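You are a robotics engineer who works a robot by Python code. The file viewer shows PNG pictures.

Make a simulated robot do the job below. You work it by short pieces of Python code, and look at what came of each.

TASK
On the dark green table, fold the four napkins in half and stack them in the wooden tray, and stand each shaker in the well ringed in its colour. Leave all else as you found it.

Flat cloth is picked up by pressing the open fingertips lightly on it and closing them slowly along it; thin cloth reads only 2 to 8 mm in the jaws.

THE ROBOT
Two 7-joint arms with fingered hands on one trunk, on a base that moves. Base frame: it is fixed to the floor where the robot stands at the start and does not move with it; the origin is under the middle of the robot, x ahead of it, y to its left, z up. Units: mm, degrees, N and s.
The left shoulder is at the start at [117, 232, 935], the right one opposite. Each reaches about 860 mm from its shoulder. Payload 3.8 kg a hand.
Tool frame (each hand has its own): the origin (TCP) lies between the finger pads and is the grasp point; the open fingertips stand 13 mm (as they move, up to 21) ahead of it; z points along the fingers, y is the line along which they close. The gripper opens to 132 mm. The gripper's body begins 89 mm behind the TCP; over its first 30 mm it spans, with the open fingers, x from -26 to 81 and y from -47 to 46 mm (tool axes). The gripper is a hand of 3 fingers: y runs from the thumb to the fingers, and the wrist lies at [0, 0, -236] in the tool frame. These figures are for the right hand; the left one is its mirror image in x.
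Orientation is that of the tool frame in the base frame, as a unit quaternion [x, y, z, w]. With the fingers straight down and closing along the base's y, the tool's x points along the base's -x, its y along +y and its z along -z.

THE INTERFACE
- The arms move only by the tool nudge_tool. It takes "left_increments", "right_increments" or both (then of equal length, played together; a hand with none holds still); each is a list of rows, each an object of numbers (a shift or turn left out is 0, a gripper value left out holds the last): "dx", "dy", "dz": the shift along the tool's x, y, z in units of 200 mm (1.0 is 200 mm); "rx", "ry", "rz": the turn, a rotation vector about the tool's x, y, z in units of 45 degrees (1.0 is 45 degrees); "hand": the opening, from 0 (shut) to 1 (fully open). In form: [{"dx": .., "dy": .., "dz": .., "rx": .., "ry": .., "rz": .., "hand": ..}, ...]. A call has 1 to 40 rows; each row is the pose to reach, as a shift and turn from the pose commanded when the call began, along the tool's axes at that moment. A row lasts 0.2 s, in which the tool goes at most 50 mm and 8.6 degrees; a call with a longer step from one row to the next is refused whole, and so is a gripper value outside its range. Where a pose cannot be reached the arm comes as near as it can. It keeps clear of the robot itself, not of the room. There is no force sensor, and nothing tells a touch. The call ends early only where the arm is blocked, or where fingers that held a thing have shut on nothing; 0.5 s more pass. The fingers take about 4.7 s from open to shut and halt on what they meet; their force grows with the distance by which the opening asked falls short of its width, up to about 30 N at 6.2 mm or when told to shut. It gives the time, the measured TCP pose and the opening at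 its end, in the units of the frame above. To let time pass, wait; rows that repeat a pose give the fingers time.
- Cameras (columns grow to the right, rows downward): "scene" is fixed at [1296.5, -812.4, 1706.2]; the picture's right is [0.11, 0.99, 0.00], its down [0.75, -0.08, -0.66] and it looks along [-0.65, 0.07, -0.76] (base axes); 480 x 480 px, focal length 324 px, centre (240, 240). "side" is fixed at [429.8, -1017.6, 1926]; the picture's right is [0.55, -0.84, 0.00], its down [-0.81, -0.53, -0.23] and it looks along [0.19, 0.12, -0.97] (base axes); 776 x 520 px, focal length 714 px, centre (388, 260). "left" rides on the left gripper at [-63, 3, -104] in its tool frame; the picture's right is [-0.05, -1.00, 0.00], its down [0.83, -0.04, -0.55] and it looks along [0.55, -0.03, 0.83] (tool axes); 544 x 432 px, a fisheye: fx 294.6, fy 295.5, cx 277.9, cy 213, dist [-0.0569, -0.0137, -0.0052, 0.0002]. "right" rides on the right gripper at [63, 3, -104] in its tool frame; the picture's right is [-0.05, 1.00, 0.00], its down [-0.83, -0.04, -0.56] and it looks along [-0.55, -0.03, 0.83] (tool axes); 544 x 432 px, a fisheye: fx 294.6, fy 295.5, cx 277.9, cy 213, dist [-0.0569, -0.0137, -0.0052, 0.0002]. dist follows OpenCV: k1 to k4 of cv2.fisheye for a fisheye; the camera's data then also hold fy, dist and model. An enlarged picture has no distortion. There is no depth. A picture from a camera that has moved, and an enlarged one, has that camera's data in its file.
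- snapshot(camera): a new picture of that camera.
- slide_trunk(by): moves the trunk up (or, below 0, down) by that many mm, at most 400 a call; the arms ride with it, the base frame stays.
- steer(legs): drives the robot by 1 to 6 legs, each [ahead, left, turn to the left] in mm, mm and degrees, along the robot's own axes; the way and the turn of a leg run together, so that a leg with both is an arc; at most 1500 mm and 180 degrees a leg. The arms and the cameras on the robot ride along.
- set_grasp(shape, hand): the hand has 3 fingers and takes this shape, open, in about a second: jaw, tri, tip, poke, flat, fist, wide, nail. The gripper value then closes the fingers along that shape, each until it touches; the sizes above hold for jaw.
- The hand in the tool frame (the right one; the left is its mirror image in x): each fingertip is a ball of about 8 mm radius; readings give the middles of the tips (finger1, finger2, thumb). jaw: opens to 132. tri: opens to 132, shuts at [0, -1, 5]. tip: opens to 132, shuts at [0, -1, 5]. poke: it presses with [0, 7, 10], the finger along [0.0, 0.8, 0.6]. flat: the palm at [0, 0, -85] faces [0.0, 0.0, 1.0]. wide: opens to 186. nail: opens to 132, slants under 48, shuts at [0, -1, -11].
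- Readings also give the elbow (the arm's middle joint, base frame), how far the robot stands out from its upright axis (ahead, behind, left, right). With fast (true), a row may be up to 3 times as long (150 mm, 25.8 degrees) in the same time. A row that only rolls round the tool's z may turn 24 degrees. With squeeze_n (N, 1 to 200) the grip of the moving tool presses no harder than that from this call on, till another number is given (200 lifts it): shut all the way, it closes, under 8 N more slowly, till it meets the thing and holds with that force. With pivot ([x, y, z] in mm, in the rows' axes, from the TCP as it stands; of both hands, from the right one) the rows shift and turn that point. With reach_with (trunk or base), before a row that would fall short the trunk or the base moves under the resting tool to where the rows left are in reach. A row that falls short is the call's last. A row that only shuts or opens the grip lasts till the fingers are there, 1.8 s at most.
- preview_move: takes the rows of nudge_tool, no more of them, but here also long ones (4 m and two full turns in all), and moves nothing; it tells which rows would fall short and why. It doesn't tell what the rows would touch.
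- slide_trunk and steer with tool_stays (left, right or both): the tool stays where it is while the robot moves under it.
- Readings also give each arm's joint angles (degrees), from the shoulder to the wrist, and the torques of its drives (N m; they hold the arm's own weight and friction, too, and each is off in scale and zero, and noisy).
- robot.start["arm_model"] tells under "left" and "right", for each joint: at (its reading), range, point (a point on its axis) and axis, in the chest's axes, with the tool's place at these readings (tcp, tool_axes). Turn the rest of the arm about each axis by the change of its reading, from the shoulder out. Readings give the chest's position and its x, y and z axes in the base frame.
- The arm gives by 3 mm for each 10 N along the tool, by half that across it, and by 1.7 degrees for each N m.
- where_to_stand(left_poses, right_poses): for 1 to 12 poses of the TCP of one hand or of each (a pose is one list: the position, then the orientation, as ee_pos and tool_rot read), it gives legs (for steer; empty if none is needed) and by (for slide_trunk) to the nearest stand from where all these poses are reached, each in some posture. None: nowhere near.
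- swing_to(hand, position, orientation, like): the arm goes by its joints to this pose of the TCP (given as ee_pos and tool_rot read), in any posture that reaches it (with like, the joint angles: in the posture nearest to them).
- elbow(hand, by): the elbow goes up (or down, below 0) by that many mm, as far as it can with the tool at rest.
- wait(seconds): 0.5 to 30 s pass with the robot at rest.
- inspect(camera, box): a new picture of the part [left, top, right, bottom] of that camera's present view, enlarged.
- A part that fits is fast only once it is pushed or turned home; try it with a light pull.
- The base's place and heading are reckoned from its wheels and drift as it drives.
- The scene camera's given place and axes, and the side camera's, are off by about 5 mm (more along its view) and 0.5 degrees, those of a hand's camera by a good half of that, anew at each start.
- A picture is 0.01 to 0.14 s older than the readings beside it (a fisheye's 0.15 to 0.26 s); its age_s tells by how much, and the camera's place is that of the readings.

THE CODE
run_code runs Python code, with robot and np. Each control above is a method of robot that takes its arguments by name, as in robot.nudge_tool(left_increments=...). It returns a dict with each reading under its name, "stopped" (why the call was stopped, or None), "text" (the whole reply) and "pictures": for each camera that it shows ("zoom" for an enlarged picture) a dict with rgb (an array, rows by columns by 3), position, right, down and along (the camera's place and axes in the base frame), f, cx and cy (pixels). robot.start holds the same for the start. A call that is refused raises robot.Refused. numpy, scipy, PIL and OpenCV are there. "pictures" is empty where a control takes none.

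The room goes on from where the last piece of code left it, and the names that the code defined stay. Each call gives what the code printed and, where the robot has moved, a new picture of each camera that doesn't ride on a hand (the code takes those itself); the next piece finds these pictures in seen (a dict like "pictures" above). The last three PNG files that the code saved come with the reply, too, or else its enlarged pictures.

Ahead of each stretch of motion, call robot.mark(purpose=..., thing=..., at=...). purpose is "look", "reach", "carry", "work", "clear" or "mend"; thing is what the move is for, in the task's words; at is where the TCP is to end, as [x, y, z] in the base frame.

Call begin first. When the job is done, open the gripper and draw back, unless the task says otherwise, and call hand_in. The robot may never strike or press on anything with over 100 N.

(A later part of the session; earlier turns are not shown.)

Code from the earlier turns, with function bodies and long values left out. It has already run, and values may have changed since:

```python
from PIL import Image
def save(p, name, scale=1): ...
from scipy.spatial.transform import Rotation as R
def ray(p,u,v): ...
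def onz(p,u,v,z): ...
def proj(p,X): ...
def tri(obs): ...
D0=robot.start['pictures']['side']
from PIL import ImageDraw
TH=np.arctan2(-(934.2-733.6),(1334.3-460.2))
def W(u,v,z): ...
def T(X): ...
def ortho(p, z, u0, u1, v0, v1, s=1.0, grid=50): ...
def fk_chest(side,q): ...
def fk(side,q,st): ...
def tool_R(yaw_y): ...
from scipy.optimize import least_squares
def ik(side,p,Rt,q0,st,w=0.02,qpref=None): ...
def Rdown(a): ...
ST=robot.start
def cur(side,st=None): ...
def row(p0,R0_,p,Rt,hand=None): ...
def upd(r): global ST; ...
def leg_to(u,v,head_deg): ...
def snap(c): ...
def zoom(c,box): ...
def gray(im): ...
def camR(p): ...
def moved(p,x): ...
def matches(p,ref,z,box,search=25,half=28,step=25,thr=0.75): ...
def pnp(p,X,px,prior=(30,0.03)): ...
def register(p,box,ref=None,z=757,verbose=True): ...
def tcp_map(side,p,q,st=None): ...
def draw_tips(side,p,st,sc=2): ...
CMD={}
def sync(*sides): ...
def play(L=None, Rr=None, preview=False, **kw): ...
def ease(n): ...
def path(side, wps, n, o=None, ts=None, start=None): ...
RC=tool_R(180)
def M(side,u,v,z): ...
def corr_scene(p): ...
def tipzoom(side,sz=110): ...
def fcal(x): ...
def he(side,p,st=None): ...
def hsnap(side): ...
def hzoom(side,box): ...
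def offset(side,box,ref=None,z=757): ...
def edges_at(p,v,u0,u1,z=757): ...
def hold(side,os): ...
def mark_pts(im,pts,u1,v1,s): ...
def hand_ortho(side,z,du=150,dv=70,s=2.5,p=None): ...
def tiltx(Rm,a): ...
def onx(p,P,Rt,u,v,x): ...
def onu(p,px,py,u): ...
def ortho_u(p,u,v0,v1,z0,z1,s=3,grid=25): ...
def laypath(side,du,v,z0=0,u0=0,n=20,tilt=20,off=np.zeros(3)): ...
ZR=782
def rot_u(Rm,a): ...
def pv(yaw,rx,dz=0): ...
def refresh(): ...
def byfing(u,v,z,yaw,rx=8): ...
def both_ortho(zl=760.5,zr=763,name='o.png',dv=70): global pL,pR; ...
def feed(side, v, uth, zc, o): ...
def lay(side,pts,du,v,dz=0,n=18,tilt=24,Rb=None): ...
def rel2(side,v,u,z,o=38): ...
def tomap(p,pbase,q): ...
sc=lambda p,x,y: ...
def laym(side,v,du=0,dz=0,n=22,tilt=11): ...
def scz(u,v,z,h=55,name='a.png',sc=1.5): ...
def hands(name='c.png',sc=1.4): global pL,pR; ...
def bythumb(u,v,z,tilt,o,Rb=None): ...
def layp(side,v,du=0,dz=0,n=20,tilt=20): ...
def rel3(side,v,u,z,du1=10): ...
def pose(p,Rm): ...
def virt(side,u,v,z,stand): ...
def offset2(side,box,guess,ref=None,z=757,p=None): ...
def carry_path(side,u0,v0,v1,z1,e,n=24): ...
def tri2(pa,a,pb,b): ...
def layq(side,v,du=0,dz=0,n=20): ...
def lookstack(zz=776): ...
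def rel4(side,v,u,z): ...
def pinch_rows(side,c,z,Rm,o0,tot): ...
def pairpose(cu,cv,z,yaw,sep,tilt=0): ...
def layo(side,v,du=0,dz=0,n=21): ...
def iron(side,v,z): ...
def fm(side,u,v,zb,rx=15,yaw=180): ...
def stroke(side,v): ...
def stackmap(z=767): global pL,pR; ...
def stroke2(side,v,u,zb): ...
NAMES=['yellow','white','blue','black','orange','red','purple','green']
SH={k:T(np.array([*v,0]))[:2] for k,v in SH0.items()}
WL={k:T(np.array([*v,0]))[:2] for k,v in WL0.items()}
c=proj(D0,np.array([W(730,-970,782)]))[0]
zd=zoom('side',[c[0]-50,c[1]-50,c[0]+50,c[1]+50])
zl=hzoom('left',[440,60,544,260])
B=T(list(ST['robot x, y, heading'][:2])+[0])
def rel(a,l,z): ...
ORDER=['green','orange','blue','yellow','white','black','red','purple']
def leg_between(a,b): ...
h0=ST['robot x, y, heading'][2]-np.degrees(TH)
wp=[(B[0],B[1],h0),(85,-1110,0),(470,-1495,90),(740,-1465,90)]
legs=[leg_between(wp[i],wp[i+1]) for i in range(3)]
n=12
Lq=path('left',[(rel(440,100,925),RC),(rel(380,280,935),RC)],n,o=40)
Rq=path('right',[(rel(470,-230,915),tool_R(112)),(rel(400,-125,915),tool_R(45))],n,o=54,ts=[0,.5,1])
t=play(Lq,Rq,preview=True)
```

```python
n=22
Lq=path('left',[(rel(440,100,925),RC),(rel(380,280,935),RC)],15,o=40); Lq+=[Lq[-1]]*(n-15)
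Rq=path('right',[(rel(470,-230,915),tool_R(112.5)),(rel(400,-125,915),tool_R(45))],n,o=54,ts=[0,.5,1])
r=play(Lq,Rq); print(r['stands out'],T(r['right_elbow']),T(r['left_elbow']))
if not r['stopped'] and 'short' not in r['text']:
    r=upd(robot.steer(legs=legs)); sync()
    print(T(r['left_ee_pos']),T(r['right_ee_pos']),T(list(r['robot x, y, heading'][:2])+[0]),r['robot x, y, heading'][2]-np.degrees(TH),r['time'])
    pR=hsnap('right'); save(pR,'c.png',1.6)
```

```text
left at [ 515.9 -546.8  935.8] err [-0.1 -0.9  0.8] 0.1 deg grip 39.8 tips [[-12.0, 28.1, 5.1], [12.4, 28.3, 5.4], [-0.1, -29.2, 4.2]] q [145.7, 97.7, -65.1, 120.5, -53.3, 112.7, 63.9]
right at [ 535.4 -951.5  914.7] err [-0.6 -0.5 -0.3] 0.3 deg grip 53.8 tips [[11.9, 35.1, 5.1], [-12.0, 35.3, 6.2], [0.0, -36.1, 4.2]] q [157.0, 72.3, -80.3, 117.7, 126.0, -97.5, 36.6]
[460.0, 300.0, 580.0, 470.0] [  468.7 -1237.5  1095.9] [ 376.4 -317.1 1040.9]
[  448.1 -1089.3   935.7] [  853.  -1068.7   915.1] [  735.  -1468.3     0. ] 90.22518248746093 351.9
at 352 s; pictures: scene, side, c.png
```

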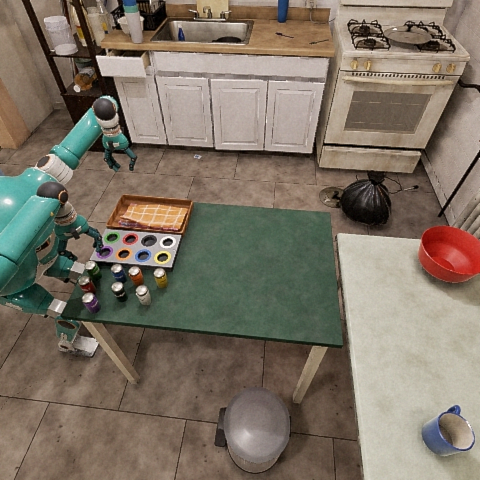

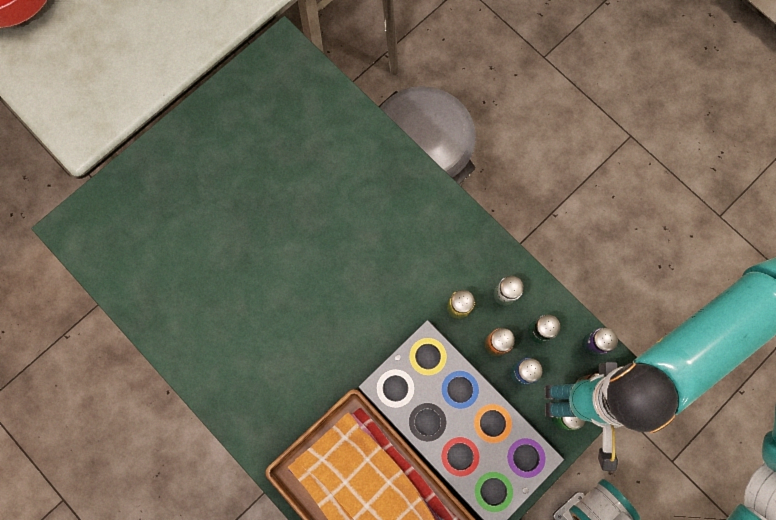

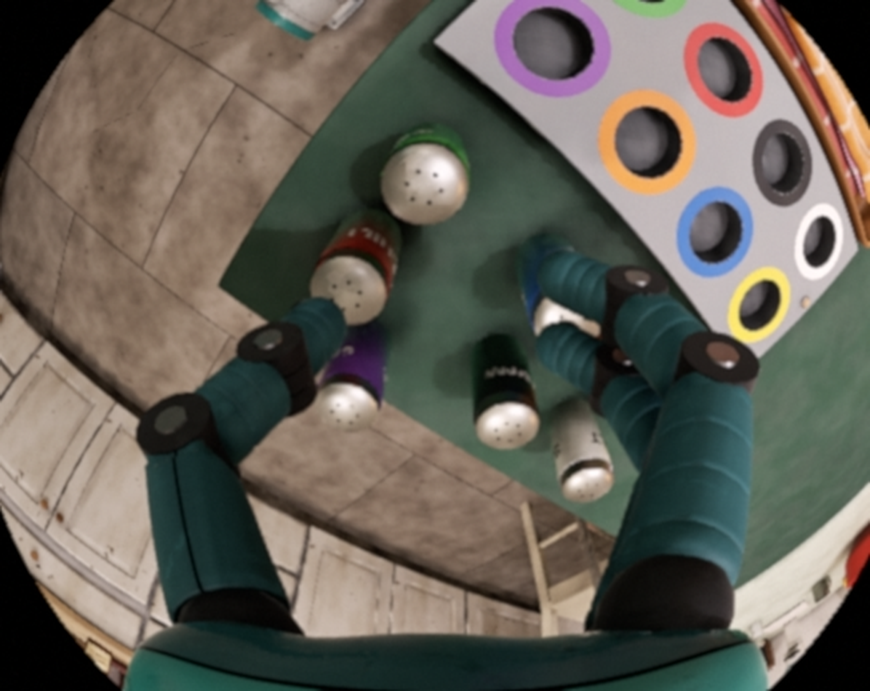

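```python
from scipy.ndimage import map_coordinates, gaussian_filter
def samp(im,px): return np.stack([map_coordinates(im[...,c],[px[...,1]-.5,px[...,0]-.5],order=1,mode='nearest') for c in range(3)],-1)
def circle_edges(p,c,rad,span,n=48,ang=None,sig=0.8,minG=6):
    # c: base point (3), search radially +-span mm in the horizontal plane; returns pixel edge points
    im=gaussian_filter(p['rgb'].astype(float),(sig,sig,0)); H,Wd=im.shape[:2]
    a=np.linspace(0,2*np.pi,n,endpoint=False) if ang is None else ang
    rr=rad+np.linspace(-span,span,41); X=c+np.stack([np.cos(a)[:,None]*rr,np.sin(a)[:,None]*rr,np.zeros((len(a),41))],-1)
    px=proj(p,X.reshape(-1,3)).reshape(len(a),41,2); col=samp(im,px)
    g=np.linalg.norm(col[:,2:]-col[:,:-2],axis=2)/(2*(rr[1]-rr[0])); i=g.argmax(1); out=[]
    for k in range(len(a)):
        j=i[k]
        if 0<j<38 and g[k,j]>minG and (px[k]>2).all() and (px[k,:,0]<Wd-2).all() and (px[k,:,1]<H-2).all():
            d=0.5*(g[k,j-1]-g[k,j+1])/(g[k,j-1]-2*g[k,j]+g[k,j+1]-1e-9)
            out.append(px[k,j+1]+d*(px[k,j+2]-px[k,j])/2)
    return np.array(out).reshape(-1,2)
def onzs(p,px,z): return np.array([onz(p,a,b,z) for a,b in px]).reshape(-1,3)
Dn=snap('side'); RO=[]
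for k in NAMES:
    c=W(*WL[k],ZR); cp=proj(Dn,c)[0]; zd=zoom('side',[cp[0]-30,cp[1]-30,cp[0]+30,min(520,cp[1]+30)])
    res=[]
    for rad in (30.5,21):
        X=onzs(zd,circle_edges(zd,c,rad,2.5),ZR)
        s=least_squares(lambda x:np.linalg.norm(X[:,:2]-x[:2],axis=1)-x[2],[c[0],c[1],rad],loss='soft_l1',f_scale=0.2); res.append((T(np.r_[s.x[:2],0])[:2].round(2),round(s.x[2],2),len(X)))
    print(k,res); RO.append(res[0][0])
```

```text
yellow [(array([ 767.2, -862.2]), np.float64(29.6), 38), (array([ 767.2, -862.4]), np.float64(20.56), 41)]
white [(array([ 695. , -862.4]), np.float64(29.55), 48), (array([ 695. , -862.4]), np.float64(20.75), 48)]
blue [(array([ 767.2, -934.5]), np.float64(29.51), 36), (array([ 767.2, -934.5]), np.float64(20.45), 47)]
black [(array([ 695.1, -934.5]), np.float64(29.54), 38), (array([ 695.1, -934.5]), np.float64(20.44), 43)]
orange [(array([  767.1, -1006.1]), np.float64(29.82), 41), (array([  767.2, -1006.5]), np.float64(20.5), 38)]
red [(array([  695.1, -1006.5]), np.float64(29.6), 40), (array([  695.1, -1006.6]), np.float64(20.46), 39)]
purple [(array([  767.3, -1078.6]), np.float64(29.56), 40), (array([  767.2, -1078.6]), np.float64(20.44), 41)]
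green [(array([  695.2, -1078.7]), np.float64(29.54), 39), (array([  695.2, -1078.6]), np.float64(20.45), 43)]
at 352 s; pictures: 670_zoom.png, 671_zoom.png, 672_zoom.png
```

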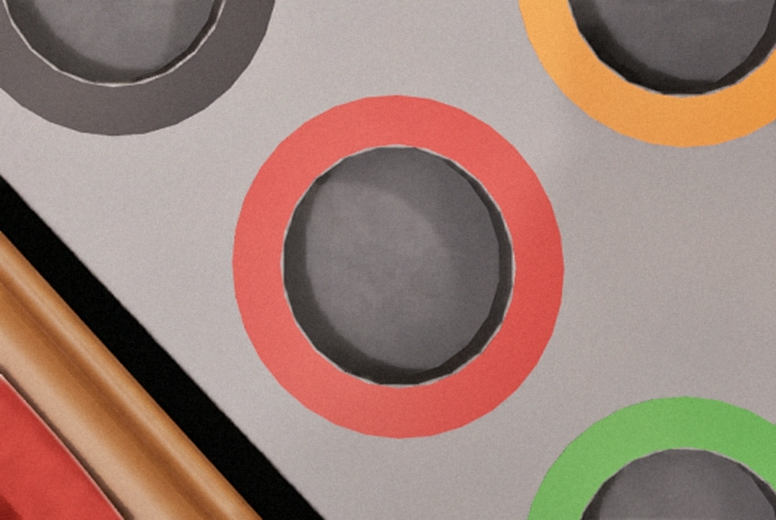

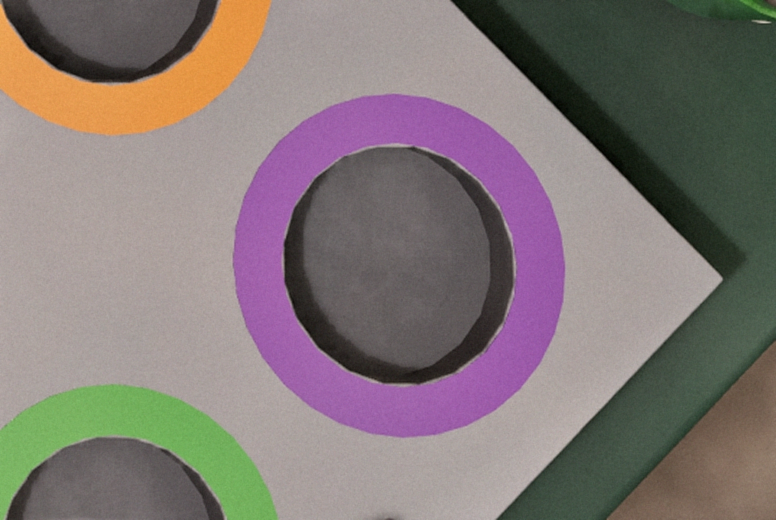

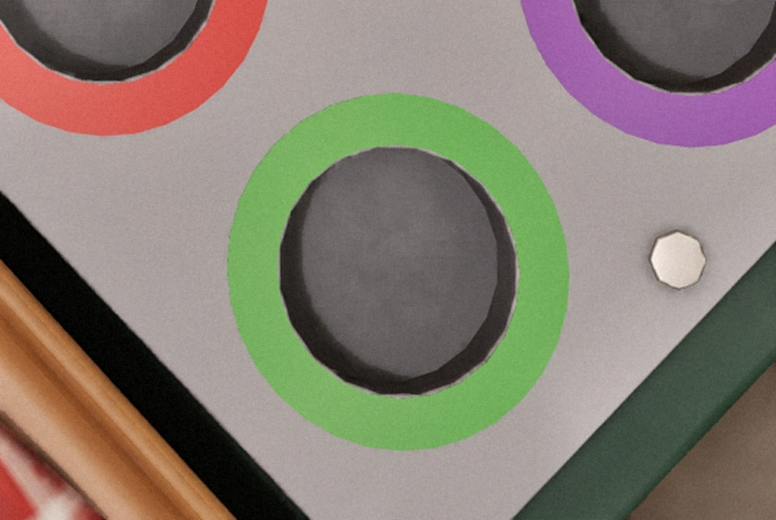

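```python
WL={k:np.array([767.2 if k in('yellow','blue','orange','purple') else 695.1,{'yellow':-862.4,'white':-862.4,'blue':-934.47,'black':-934.47,'orange':-1006.53,'red':-1006.53,'purple':-1078.6,'green':-1078.6}[k]]) for k in NAMES}
def movecam(p,x,about):
    Rm=R.from_rotvec(np.radians(x[3:6])).as_matrix(); q=dict(p)
    q['position']=about+Rm@(np.array(p['position'])-about)+x[:3]
    for k in ('right','down','along'): q[k]=Rm@np.array(p[k])
    return q
def onz_many(p,px,z):
    return np.array([onz(p,a,b,z) for a,b in px]).reshape(-1,3)
def rays_cam(p,px):
    C=np.stack([p['right'],p['down'],p['along']],1); return np.array([C.T@ray(p,a,b)[1] for a,b in px])
def fit_rack(p,guess,wells=None,spans=(7,3,1.5),verbose=True,prior=None):
    # returns camera q in the map, correction x about the TCP
    P=cur('right')[0]; x=np.r_[-W(*guess[:3]),guess[3:6] if len(guess)>3 else np.zeros(3)]
    for sp in spans:
        q=movecam(p,x,P); D=[];Cc=[];Rr_=[]
        for k in wells or NAMES:
            c=W(*WL[k],ZR)
            if np.dot(c-q['position'],q['along'])/np.linalg.norm(c-q['position'])<0.35: continue
            for rad in ((29.55,) if sp>3 else (29.55,20.5)):
                e=circle_edges(q,c,rad if sp<=3 else rad+2,sp,n=36)
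                if len(e): D.append(rays_cam(q,e)); Cc+= [c]*len(e); Rr_+=[rad]*len(e)
        D=np.vstack(D); Cc=np.array(Cc); Rr_=np.array(Rr_)
        def f(x):
            q=movecam(p,x,P); d=D@np.stack([q['right'],q['down'],q['along']],0); X=q['position']+d*((ZR-q['position'][2])/d[:,2])[:,None]
            return np.r_[np.linalg.norm((X-Cc)[:,:2],axis=1)-Rr_, (x[3:6]-(prior if prior is not None else 0))*0.3]
        s=least_squares(f,x,loss='cauchy',f_scale=max(0.25,sp/6)); x=s.x
    e=np.abs(s.fun[:-3]); 
    if verbose: print('inl',(e<0.5).sum(),'of',len(e),'med',np.median(e).round(2),'OFF',(-T(x[:3])).round(2),'rot',T(x[3:6]).round(2))
    return movecam(p,x,P),x
def draw_model(q,shak=(),wells=NAMES,scale=1.6):
    I=Image.fromarray(q['rgb']); I=I.resize((int(I.width*scale),int(I.height*scale)),Image.LANCZOS); d=ImageDraw.Draw(I)
    a=np.linspace(0,2*np.pi,49)
    def circ(c,rad,col):
        px=proj(q,c+np.c_[np.cos(a)*rad,np.sin(a)*rad,0*a])*scale; d.line([tuple(v) for v in px],fill=col)
    for k in wells:
        for rad in (29.55,20.5): circ(W(*WL[k],ZR),rad,(0,255,255))
    for c,zb in shak:
        circ(W(*c,zb),19,(255,255,0)); circ(W(*c,zb+67),17.75,(255,0,255))
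    return np.array(I)
pR=hsnap('right')
for k,px in (('purple',(553/1.6,45/1.6)),('orange',(647/1.6,141/1.6)),('blue',(715/1.6,231/1.6))): print(k,T(onz(pR,*px,787))[:2]-WL[k])
g=T(onz(pR,647/1.6,141/1.6,787))[:2]-WL['orange']
qR,xR=fit_rack(pR,np.r_[g,5])
save(draw_model(qR,[(SH[k],754) for k in NAMES],scale=2),'c.png')
```

```text
purple [-10.1  -6.7]
orange [-12.7  -8.2]
blue [-14.8  -7.5]
inl 300 of 463 med 0.36 OFF [-11.5  -7.3   4.3] rot [-1.2 -0.3 -1.2]
at 352 s; pictures: c.png
```

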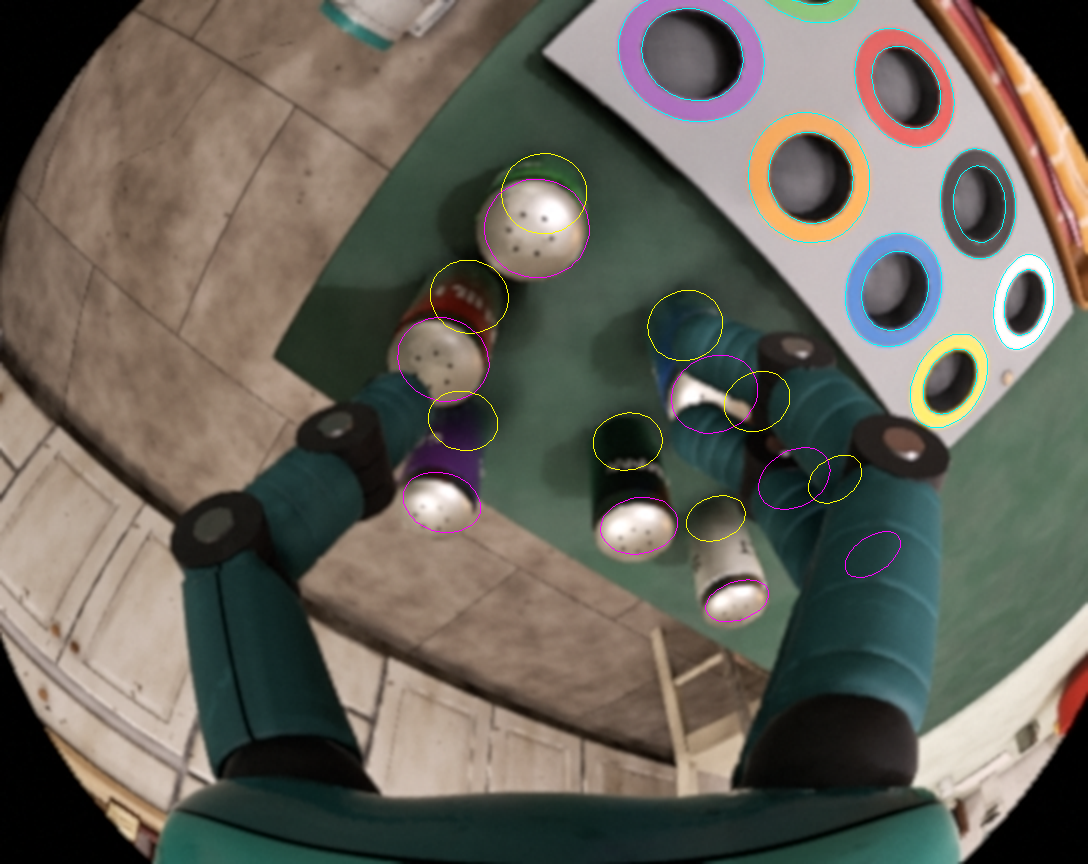

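```python
def hole_centre(p,c,z=824.5):
    im=ortho(p,z,c[0]-16,c[0]+16,c[1]-16,c[1]+16,8,0).astype(float).mean(2)
    dog=gaussian_filter(im,14)-gaussian_filter(im,4.5)
    from scipy.ndimage import maximum_filter
    yy,xx=np.where((dog==maximum_filter(dog,24))&(dog>4)); pts=np.c_[c[0]+16-(yy+.5)/8,c[1]+16-(xx+.5)/8]; val=dog[yy,xx]
    m=np.linalg.norm(pts-c,axis=1)<12.5; pts,val=pts[m],val[m]; pts=pts[np.argsort(-val)[:6]]
    s=least_squares(lambda x:np.linalg.norm(pts-x[:2],axis=1)-x[2],[*pts.mean(0),7.5],loss='cauchy',f_scale=.3)
    return s.x,np.abs(s.fun).max(),len(pts)
for k in NAMES:
    c=W(*SH[k],824); cp=proj(Dn,c)[0]; zd=zoom('side',[cp[0]-40,cp[1]-40,cp[0]+40,min(520,cp[1]+40)])
    try: print(k,SH[k].round(1),'side',np.round(hole_centre(zd,SH[k])[0],2),np.round(hole_centre(zd,SH[k])[1:],2))
    except Exception as e: print(k,e)
def to_map(pz,x): return movecam(pz,x,cur('right')[0])
for k in ('green','red','purple','black'):
    cp=proj(qR,W(*SH[k],824))[0]; zr=to_map(hzoom('right',[cp[0]-50,cp[1]-50,cp[0]+50,cp[1]+50]),xR)
    print(k,'hand',[np.round(v,2) for v in hole_centre(zr,SH[k])])
    if k=='green': save(ortho(zr,824.5,830,885,-1105,-1050,8,10),'o.png')
```

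```text
yellow [ 861.2 -837.4] side [ 863.3 -839.8    7. ] [0. 6.]
white [ 932.9 -874.8] side [ 935.  -877.4    7.1] [0. 6.]
blue [ 860.4 -984.4] side [ 861.9 -987.4    7. ] [0.1 6. ]
black [ 928.9 -957.5] side [ 931.5 -960.2    7. ] [0. 6.]
orange [ 862.9 -922.3] side [ 865.  -925.5    7. ] [0. 6.]
red [  919.  -1073.1] side [  918.1 -1072.      7.9] [3.2 6. ]
purple [  977.9 -1032.9] side [  980.8 -1036.2     7.1] [0. 6.]
green [  857.2 -1078.7] side [  858.5 -1081.1     7.2] [6.3 6. ]
green hand [array([  859.2, -1079.5,     7.3]), np.float64(0.08), np.int64(6)]
red hand [array([  923. , -1074.1,     7.2]), np.float64(0.05), np.int64(6)]
purple hand [array([  978.8, -1033.2,     6.9]), np.float64(6.1), np.int64(6)]
black hand [array([ 933.9, -954.9,    7.2]), np.float64(0.02), np.int64(6)]
at 352 s; pictures: o.png
```

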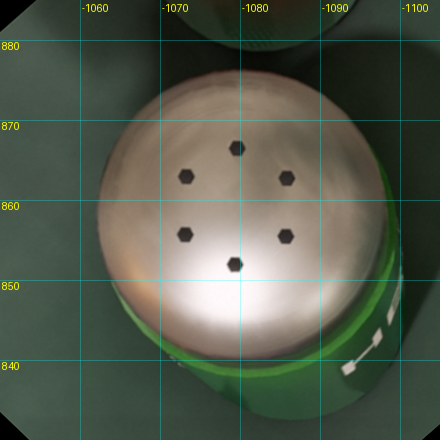

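```python
ZT=831
for k in NAMES:
    if k in('green','red'):
        cp=proj(qR,W(*SH[k],ZT))[0]; z_=to_map(hzoom('right',[cp[0]-50,cp[1]-50,cp[0]+50,cp[1]+50]),xR)
    else:
        cp=proj(Dn,W(*SH[k],ZT))[0]; z_=zoom('side',[cp[0]-40,cp[1]-40,cp[0]+40,min(520,cp[1]+40)])
    x,e,n_=hole_centre(z_,SH[k],ZT); print(k,np.round(x,2).tolist(),round(e,2))
    if e<0.3: SH[k]=x[:2]
save(draw_model(qR,[(SH[k],756) for k in NAMES],scale=1.5),'c.png')
CAL={}
def setcal(x):
    CAL['ref']=T(cur('right')[0]); CAL['off']=-T(x[:3]); CAL['yaw']=x[5]
setcal(xR)
def told(u,v,z):
    a=np.radians(-CAL['yaw']); d=np.array([u,v])-(CAL['ref']-CAL['off'])[:2]
    d=np.array([[np.cos(a),-np.sin(a)],[np.sin(a),np.cos(a)]])@d
    return W(CAL['ref'][0]+d[0],CAL['ref'][1]+d[1],z+CAL['off'][2])
RG=tool_R(135); YG=T(RG[:,1])[:2]; ZG=804.
g=told(*(SH['green']-1.4*YG),ZG); print(T(g),T(cur('right')[0]))
seq=path('right',[(g+np.array([0,0,48]),RG),(g,RG)],9,o=54)
print(play(Rr=seq,preview=True)[:60])
```

```text
yellow [862.0, -840.12, 7.0] 0.05
white [933.31, -877.51, 7.01] 0.04
blue [860.68, -986.75, 7.0] 0.02
black [929.8, -959.77, 6.99] 0.04
orange [863.67, -925.27, 6.98] 0.09
red [919.32, -1075.13, 7.03] 0.08
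purple [978.86, -1035.31, 7.01] 0.02
green [857.64, -1080.38, 7.0] 0.01
[  847.6 -1088.8   808.3] [  853.  -1068.7   915.1]
every row is in reach
right fingertips at the last pose, as
at 352 s; pictures: scene, side, c.png
```

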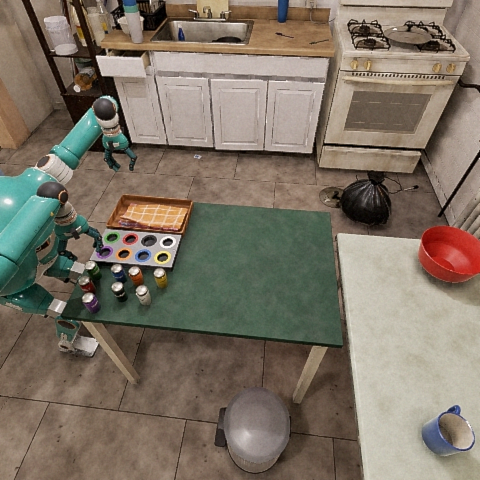

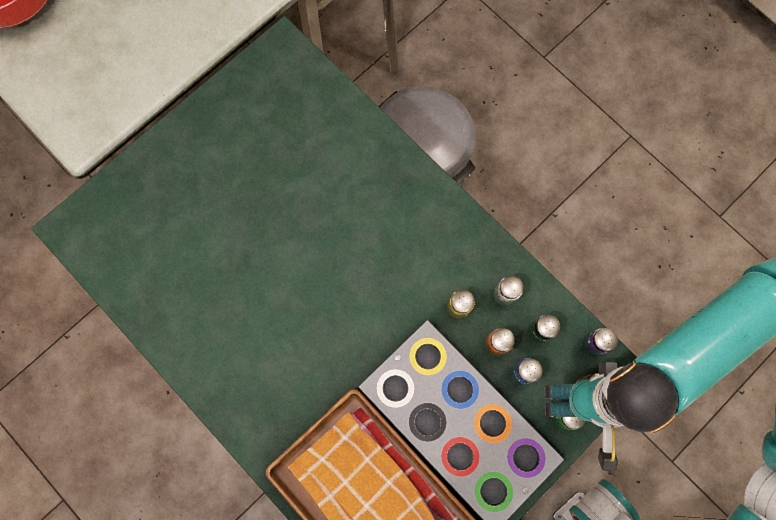

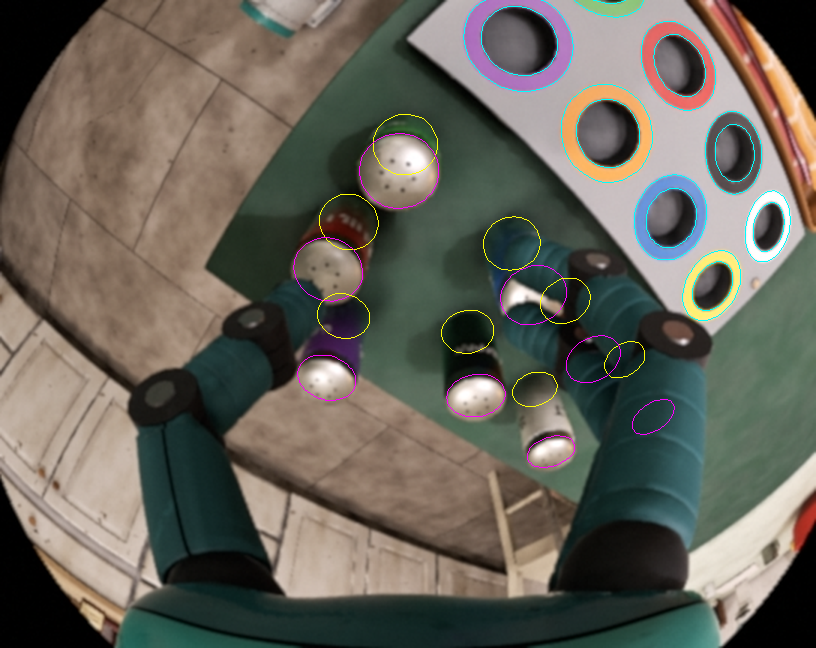

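```python
robot.mark(purpose='reach',thing='green shaker',at=[float(x) for x in g])
r=play(Rr=seq)
def grab_pics():
    p=hsnap('right'); z=hzoom('right',[190,110,370,320]); return p,z
p1,z1_=grab_pics(); q1,x1=fit_rack(p1,np.r_[CAL['off'],xR[3:6]],spans=(4,2,1.5))
print('holes before',hole_centre(to_map(z1_,x1),SH['green'],ZT))
r=play(Rr=hold('right',[0]),squeeze_n=12)
p2,z2_=grab_pics(); q2,x2=fit_rack(p2,np.r_[-T(x1[:3]),x1[3:6]],spans=(2,1.5))
print('holes after',hole_centre(to_map(z2_,x2),SH['green'],ZT))
save(np.hstack([draw_model(to_map(z1_,x1),[(SH['green'],756)],wells=[],scale=1.4),draw_model(to_map(z2_,x2),[(SH['green'],756)],wells=[],scale=1.4)]),'a.png'); save(draw_model(q2,[(SH['green'],756)],scale=1.6),'c.png')
```

```text
right at [  848.6 -1088.6   808.1] err [ 1.   0.2 -0.2] 0.3 deg grip 53.8 tips [[11.9, 35.1, 5.1], [-12.0, 35.3, 6.2], [0.0, -36.1, 4.2]] q [143.9, 72.0, -80.2, 131.9, 114.1, -87.0, 45.7]
inl 248 of 328 med 0.25 OFF [-10.2  -5.2   2.5] rot [-1.1 -0.5 -1.3]
holes before (array([  856.9, -1080.8,     7. ]), np.float64(0.06377542141363968), 6)
right at [  848.6 -1088.6   807.8] err [ 1.   0.2 -0.5] 0.2 deg grip 30.4 tips [[12.6, 24.1, 4.5], [-11.9, 23.1, 6.5], [0.9, -23.6, 4.5]] q [143.9, 72.1, -80.2, 132.0, 114.0, -87.0, 45.7]
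inl 260 of 319 med 0.26 OFF [-10.1  -5.2   4.3] rot [-0.9 -0.5 -1.3]
holes after (array([  858.2, -1083. ,     7. ]), np.float64(3.243259144038743), 6)
at 356 s; pictures: scene, side, a.png, c.png
```

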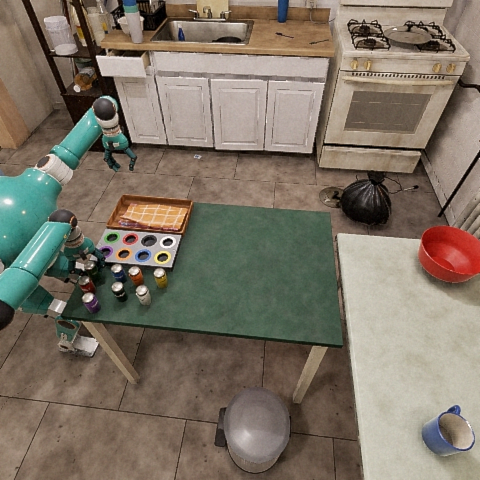

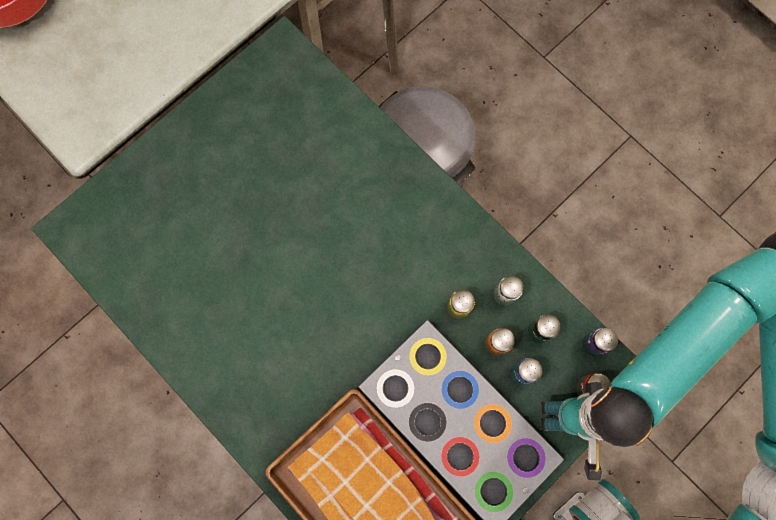

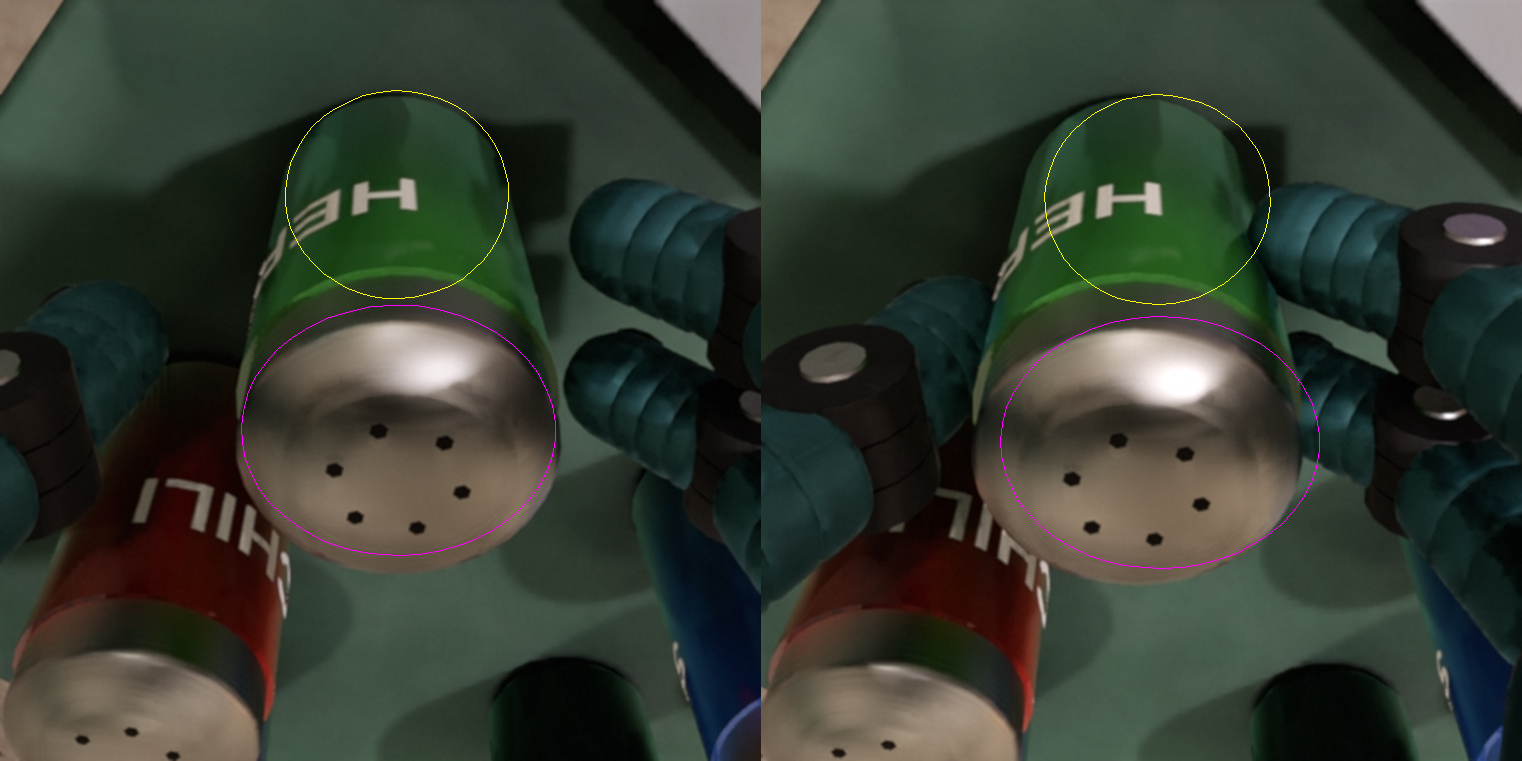

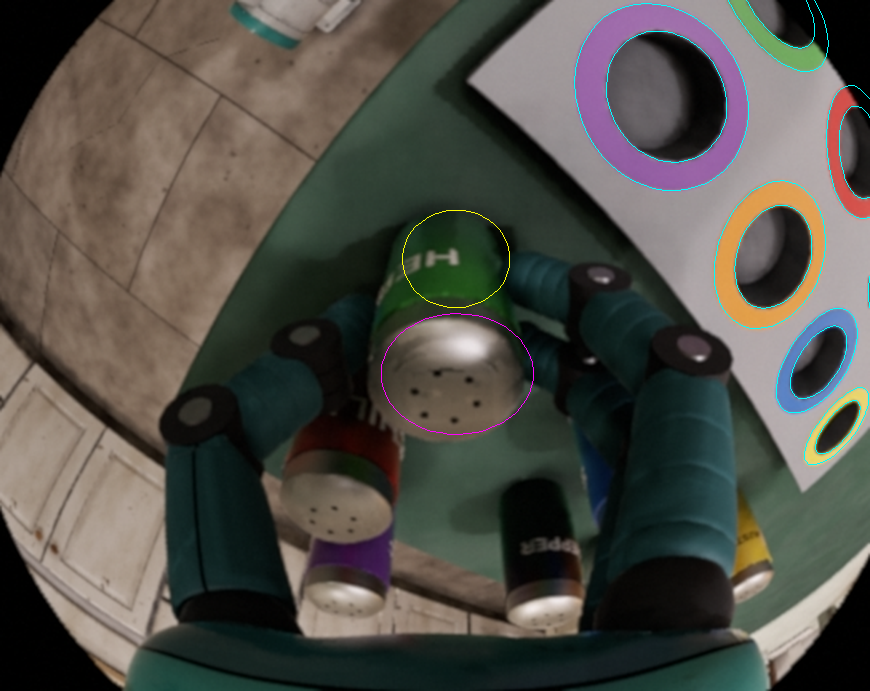

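```python
setcal(x2); HB=49.5
def carry_to(k,zc,n,sh_off=np.zeros(2),zh=840.):
    p0=CMD['right'][0]; t=WL[k]-sh_off; pe=told(*t,zh); zc=zc+CAL['off'][2]
    d=pe-p0; d[2]=0; L_=np.linalg.norm(d); e=d/L_
    def at(s,z): q=p0+e*s; q[2]=z; return (q,RG)
    h=zc-p0[2]
    if zc-pe[2]>20: wps=[at(0,p0[2]+h*.55),at(min(14,L_*.15),zc-5),at(L_*.5,zc+2),at(L_-min(14,L_*.15),zc-5),at(L_,(zc+pe[2])/2-6),(pe,RG)]
    else: wps=[at(0,p0[2]+h*.55),at(min(18,L_*.2),zc-4),at(L_*.55,zc+2),at(L_-8,zc-3),(pe,RG)]
    return path('right',wps,n)
seq=carry_to('green',852,13)
robot.mark(purpose='carry',thing='green shaker',at=[float(x) for x in told(*WL['green'],806)])
r=play(Rr=seq)
p3,z3_=grab_pics(); q3,x3=fit_rack(p3,np.r_[CAL['off'],x2[3:6]],spans=(4,2,1.5))
tm=T(cur('right')[0])+T(x3[:3]); zm=to_map(hzoom('right',[170,60,390,320]),x3)
hc=hole_centre(zm,tm[:2],tm[2]+27.5); print('tcp map',tm,'holes',np.round(hc[0],2).tolist(),hc[1],'well',WL['green'])
save(draw_model(zm,[(hc[0][:2],tm[2]-HB+1.5)],wells=['green'],scale=2),'a.png'); save(draw_model(q3,scale=1.6),'c.png')
```

```text
right at [  685.8 -1087.7   844.4] err [ 0.8 -0.1  0.1] 0.4 deg grip 30.4 tips [[12.6, 24.1, 4.5], [-11.7, 23.3, 5.9], [0.9, -23.6, 4.5]] q [152.5, 42.2, -81.1, 108.9, 117.7, -86.2, 53.8]
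inl 156 of 259 med 0.39 OFF [-9.6 -9.   5.2] rot [-1.1 -0.7 -1.3]
tcp map [  695.3 -1078.6   839.2] holes [695.1, -1077.76, 6.99] 0.07696640717985037 well [  695.1 -1078.6]
at 359 s; pictures: scene, side, a.png, c.png
```

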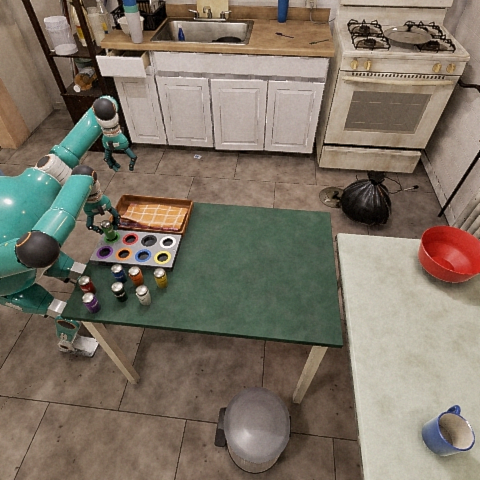

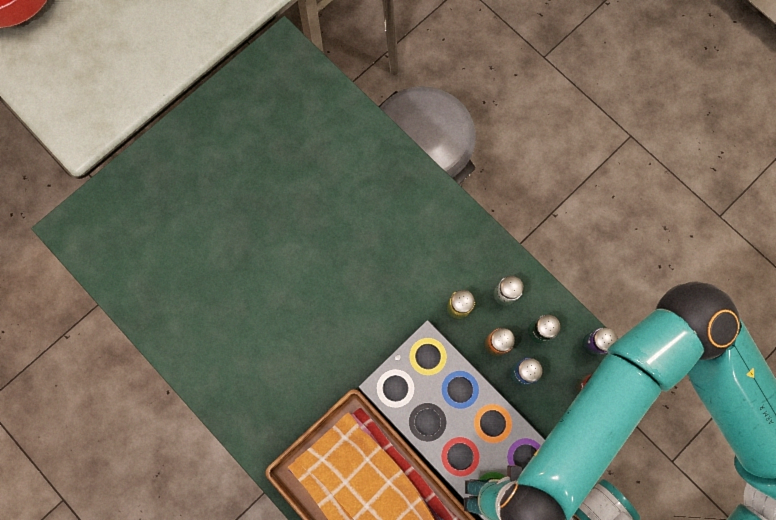

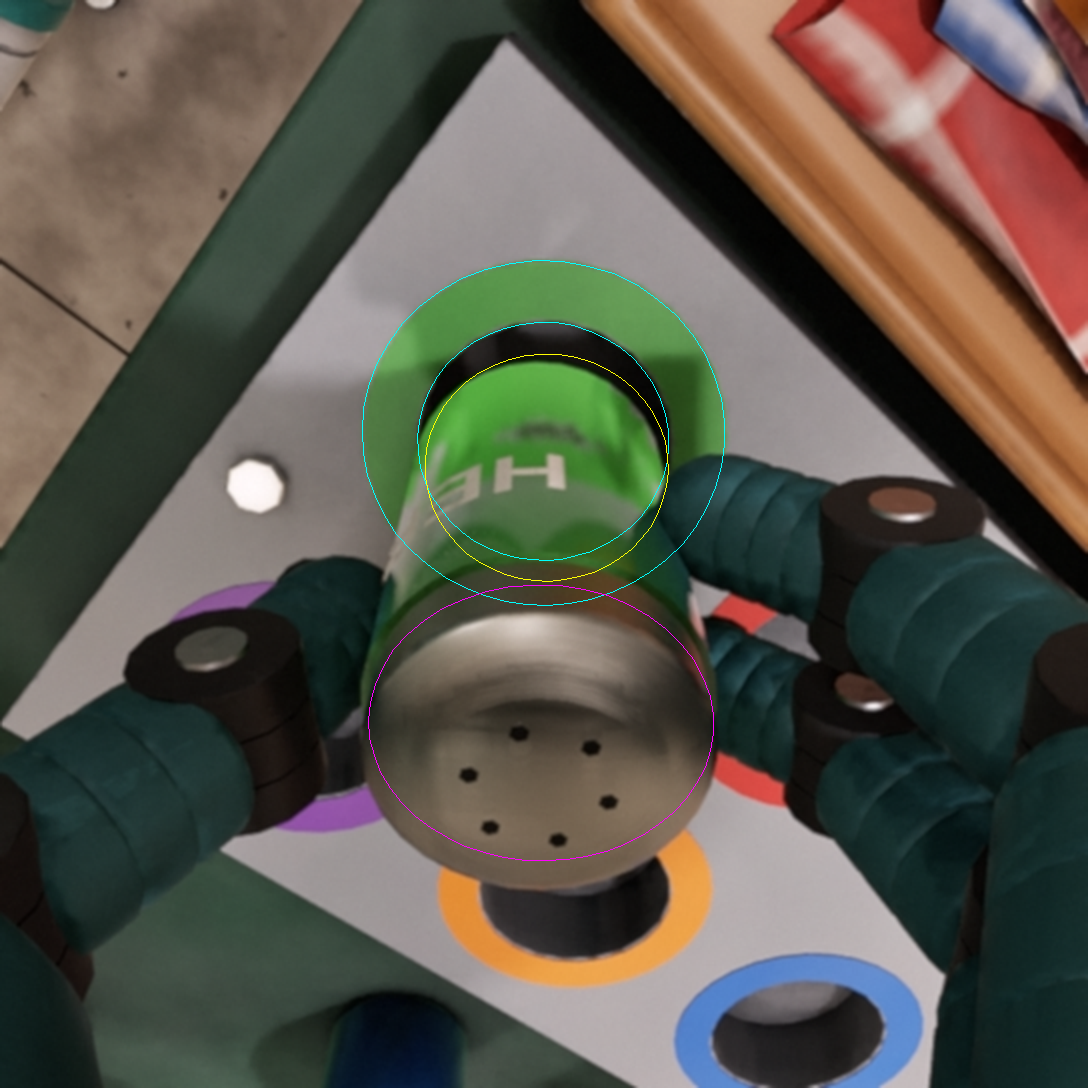

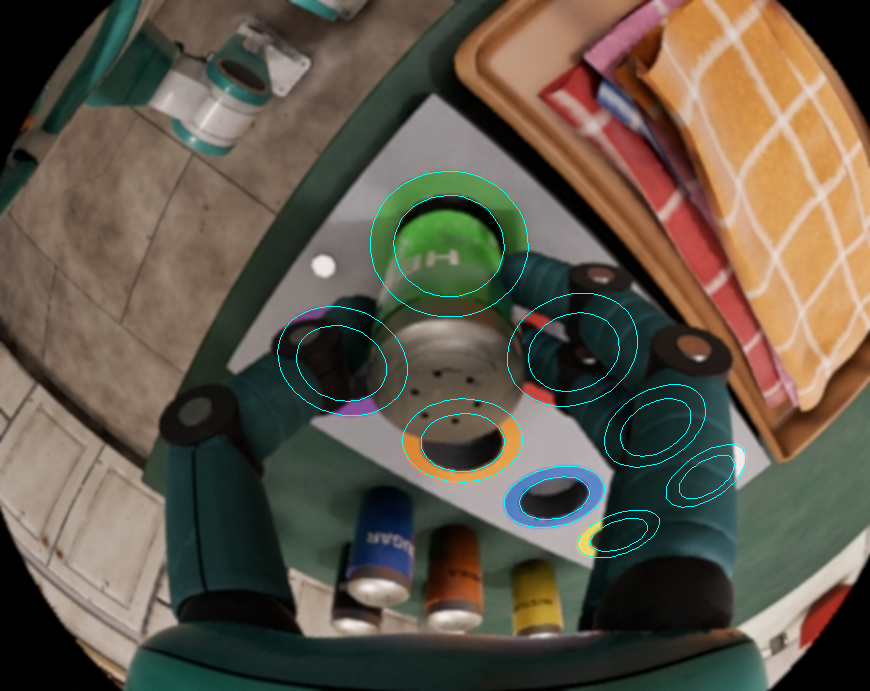

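```python
ims=[]
for z in (754,757,760):
    c=WL['purple']; im=ortho(q2,z,c[0]-30,c[0]+30,c[1]-30,c[1]+30,7,0); im=np.clip(im.astype(float)*1.8,0,255).astype(np.uint8)
    I=Image.fromarray(im); d=ImageDraw.Draw(I); d.ellipse([210-143.5,210-143.5,210+143.5,210+143.5],outline=(255,255,0)); d.text((5,5),str(z)); ims.append(np.array(I))
save(np.hstack(ims),'o.png')
```

```text
at 359 s; pictures: o.png
```

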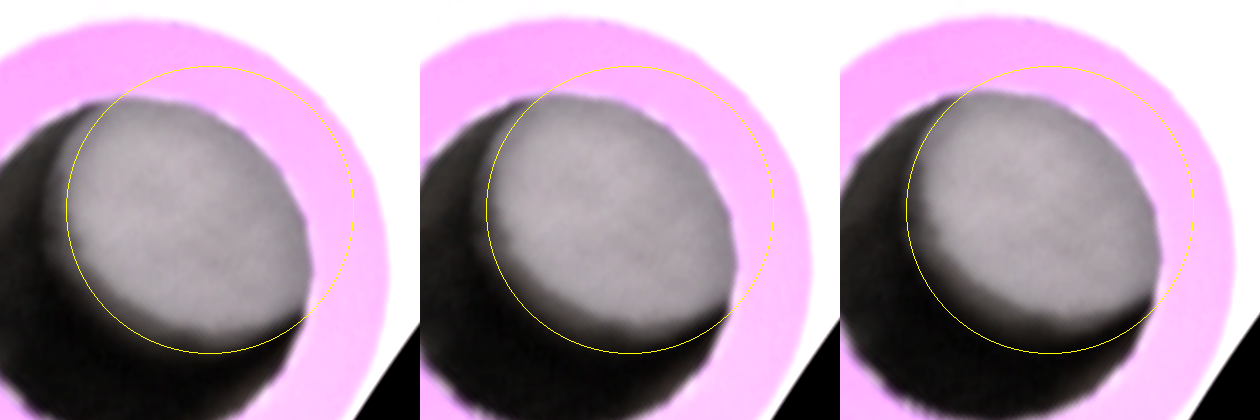

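```python
def insert(k,tm,corr,zf=809.5):
    p0=CMD['right'][0]; zc=T(cur('right')[0])[2]
    pe=p0+W(corr[0],corr[1],0); pe[2]=zc-(tm[2]-zf)
    pm=pe.copy(); pm[2]=p0[2]-3.5
    return [(pm,RG,None)]+path('right',[(pe,RG)],6,start=(pm,RG))
seq=insert('green',tm,(-0.4,-0.4)); r=play(Rr=seq)
def state(k,xg,show=True):
    p=hsnap('right'); q,x=fit_rack(p,np.r_[-T(xg[:3]),xg[3:6]],spans=(3,2,1.5))
    tm=T(cur('right')[0])+T(x[:3]); zm=to_map(hzoom('right',[170,60,390,320]),x)
    hc=hole_centre(zm,tm[:2],tm[2]+27.5); print('tcp map',tm.round(2).tolist(),'holes',np.round(hc[0],2).tolist(),round(hc[1],2),'well',WL[k].tolist())
    if show: save(draw_model(zm,[(hc[0][:2],tm[2]-HB+2.5)],wells=[k],scale=1.6),'a.png')
    return x,tm,hc,zm,q
x4,tm4,hc4,zm4,q4=state('green',x3); print(ST['right_joint torques'])
```

```text
right at [  685.3 -1088.1   815.5] err [ 0.8 -0.1  0.8] 0.3 deg grip 30.4 tips [[12.6, 24.1, 4.5], [-11.7, 23.3, 5.9], [0.9, -23.6, 4.5]] q [149.9, 41.6, -82.6, 111.3, 114.4, -83.6, 55.4]
inl 179 of 295 med 0.36 OFF [-10.3  -9.    3.4] rot [-0.9 -0.2 -1.3]
tcp map [695.67, -1079.09, 812.11] holes [695.65, -1078.19, 6.96] 0.1 well [695.1, -1078.6]
[14.14, 2.86, 5.72, -2.56, -0.06, 0.11, 0.06]
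at 360 s; pictures: scene, side, a.png
```

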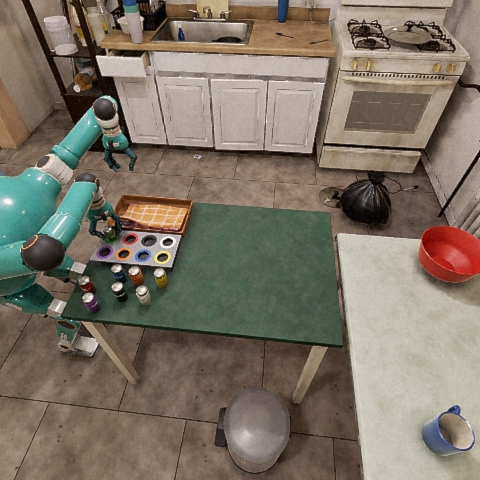

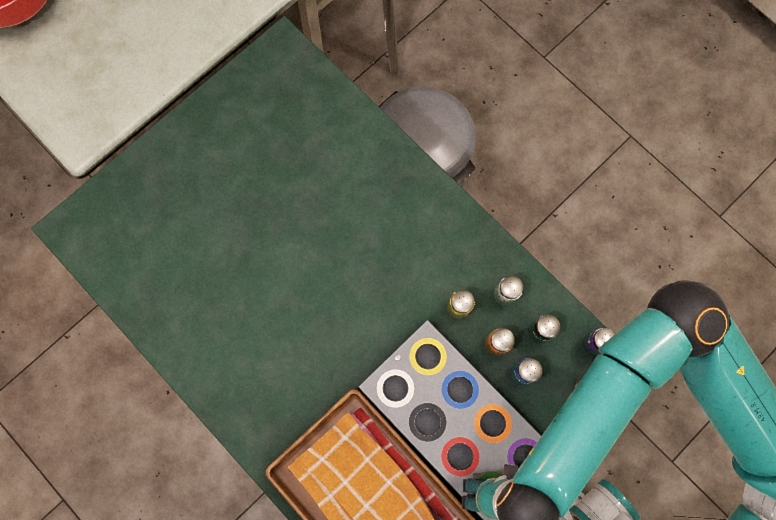

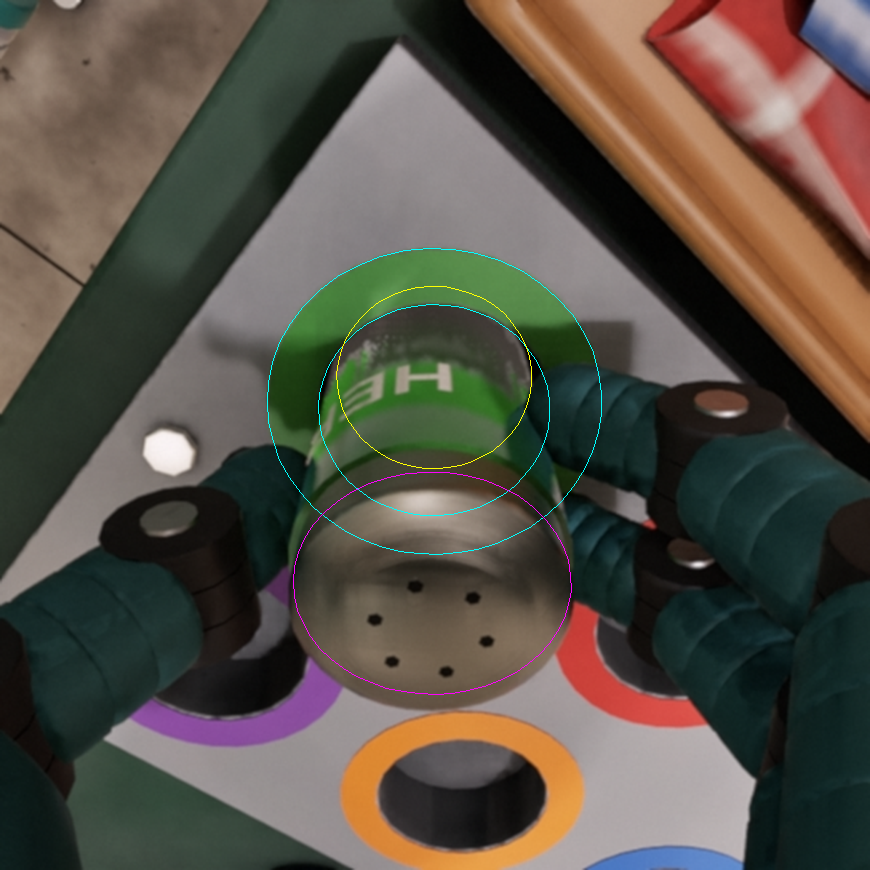

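```python
XC=x3
def release(k):
    robot.mark(purpose='clear',thing=k+' shaker',at=[float(x) for x in CMD['right'][0]+np.array([0,0,55])])
    return play(Rr=hold('right',[52]))
def fetch(k,o=52):
    g=told(*(SH[k]-0.4*YG),ZG)+W(-0.6,0,0); p0=CMD['right'][0]; zc=868+CAL['off'][2]
    d=g-p0; d[2]=0; L_=np.linalg.norm(d); e=d/L_
    def at(s,z): q=p0+e*s; q[2]=z; return (q,RG)
    wps=[at(0,zc-24),at(4,zc-8),at(25,zc+2),at(L_/2,zc+6),at(L_-25,zc+2),at(L_-3,zc-10),at(L_,zc-26),(g,RG)]
    n=int(np.clip((L_+130)/19,14,24))
    robot.mark(purpose='reach',thing=k+' shaker',at=[float(x) for x in g])
    r=play(Rr=path('right',wps,n,o=o)+[(g,RG,o),(g,RG,0)],squeeze_n=12)
    p=hsnap('right'); q,x=fit_rack(p,np.r_[T(cur('right')[0])-np.r_[SH[k],ZG],XC[3:6]],spans=(4,2,1.5))
    tm=T(cur('right')[0])+T(x[:3]); zm=to_map(hzoom('right',[170,60,390,320]),x); hc=hole_centre(zm,tm[:2],ZT)
    print(' picked: tcp map',tm.round(1),'holes',np.round(hc[0],2).tolist(),'was',SH[k].round(1))
    return (not r['stopped']) and 27<r['right_grip_width']<35
def bring(k,zc,n):
    seq=carry_to(k,zc,n,sh_off=0.4*YG+np.array([0.7,0]))
    robot.mark(purpose='carry',thing=k+' shaker',at=[float(x) for x in told(*WL[k],809.5)])
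    r=play(Rr=seq)
    guess=-W(*(T(cur('right')[0])-np.r_[WL[k],840])); return state(k,np.r_[guess,XC[3:6]])
setcal(np.r_[x3[:2],x3[2]+0.6,x3[3:]])
release('green')
if fetch('orange'):
    x5,tm5,hc5,zm5,q5=bring('orange',898,15); save(draw_model(q5,scale=1.5),'c.png')
```

```text
right at [  685.4 -1088.4   814.3] err [ 0.8 -0.4 -0.4] 0.2 deg grip 51.5 tips [[11.8, 34.0, 5.3], [-11.8, 33.4, 5.8], [0.3, -34.9, 3.8]] q [149.8, 41.6, -82.7, 111.3, 114.3, -83.5, 55.4]
right at [ 851.3 -930.7  808.2] err [ 1.1  0.2 -0.4] 0.2 deg grip 30.0 tips [[11.7, 24.1, 4.8], [-12.3, 21.8, 5.1], [-0.2, -23.9, 3.9]] q [139.6, 63.8, -84.2, 98.7, 107.9, -91.2, 20.2]
inl 145 of 170 med 0.18 OFF [-12.2  -5.8   5. ] rot [-1.2 -0.5 -1.2]
 picked: tcp map [ 863.5 -924.8  803.2] holes [862.85, -924.98, 6.93] was [ 863.7 -925.3]
right at [  756.1 -1013.9   844. ] err [ 0.6  0.4 -0.6] 0.2 deg grip 30.4 tips [[12.5, 23.0, 4.9], [-12.3, 21.8, 5.1], [-0.2, -23.9, 3.9]] q [147.7, 53.5, -82.3, 105.8, 114.6, -90.3, 39.2]
inl 288 of 388 med 0.27 OFF [-11.6  -7.9   3.3] rot [-1.   0.2 -1.3]
tcp map [767.71, -1005.96, 840.69] holes [767.89, -1006.09, 6.95] 3.06 well [767.2, -1006.53]
at 370 s; pictures: scene, side, a.png, c.png
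```

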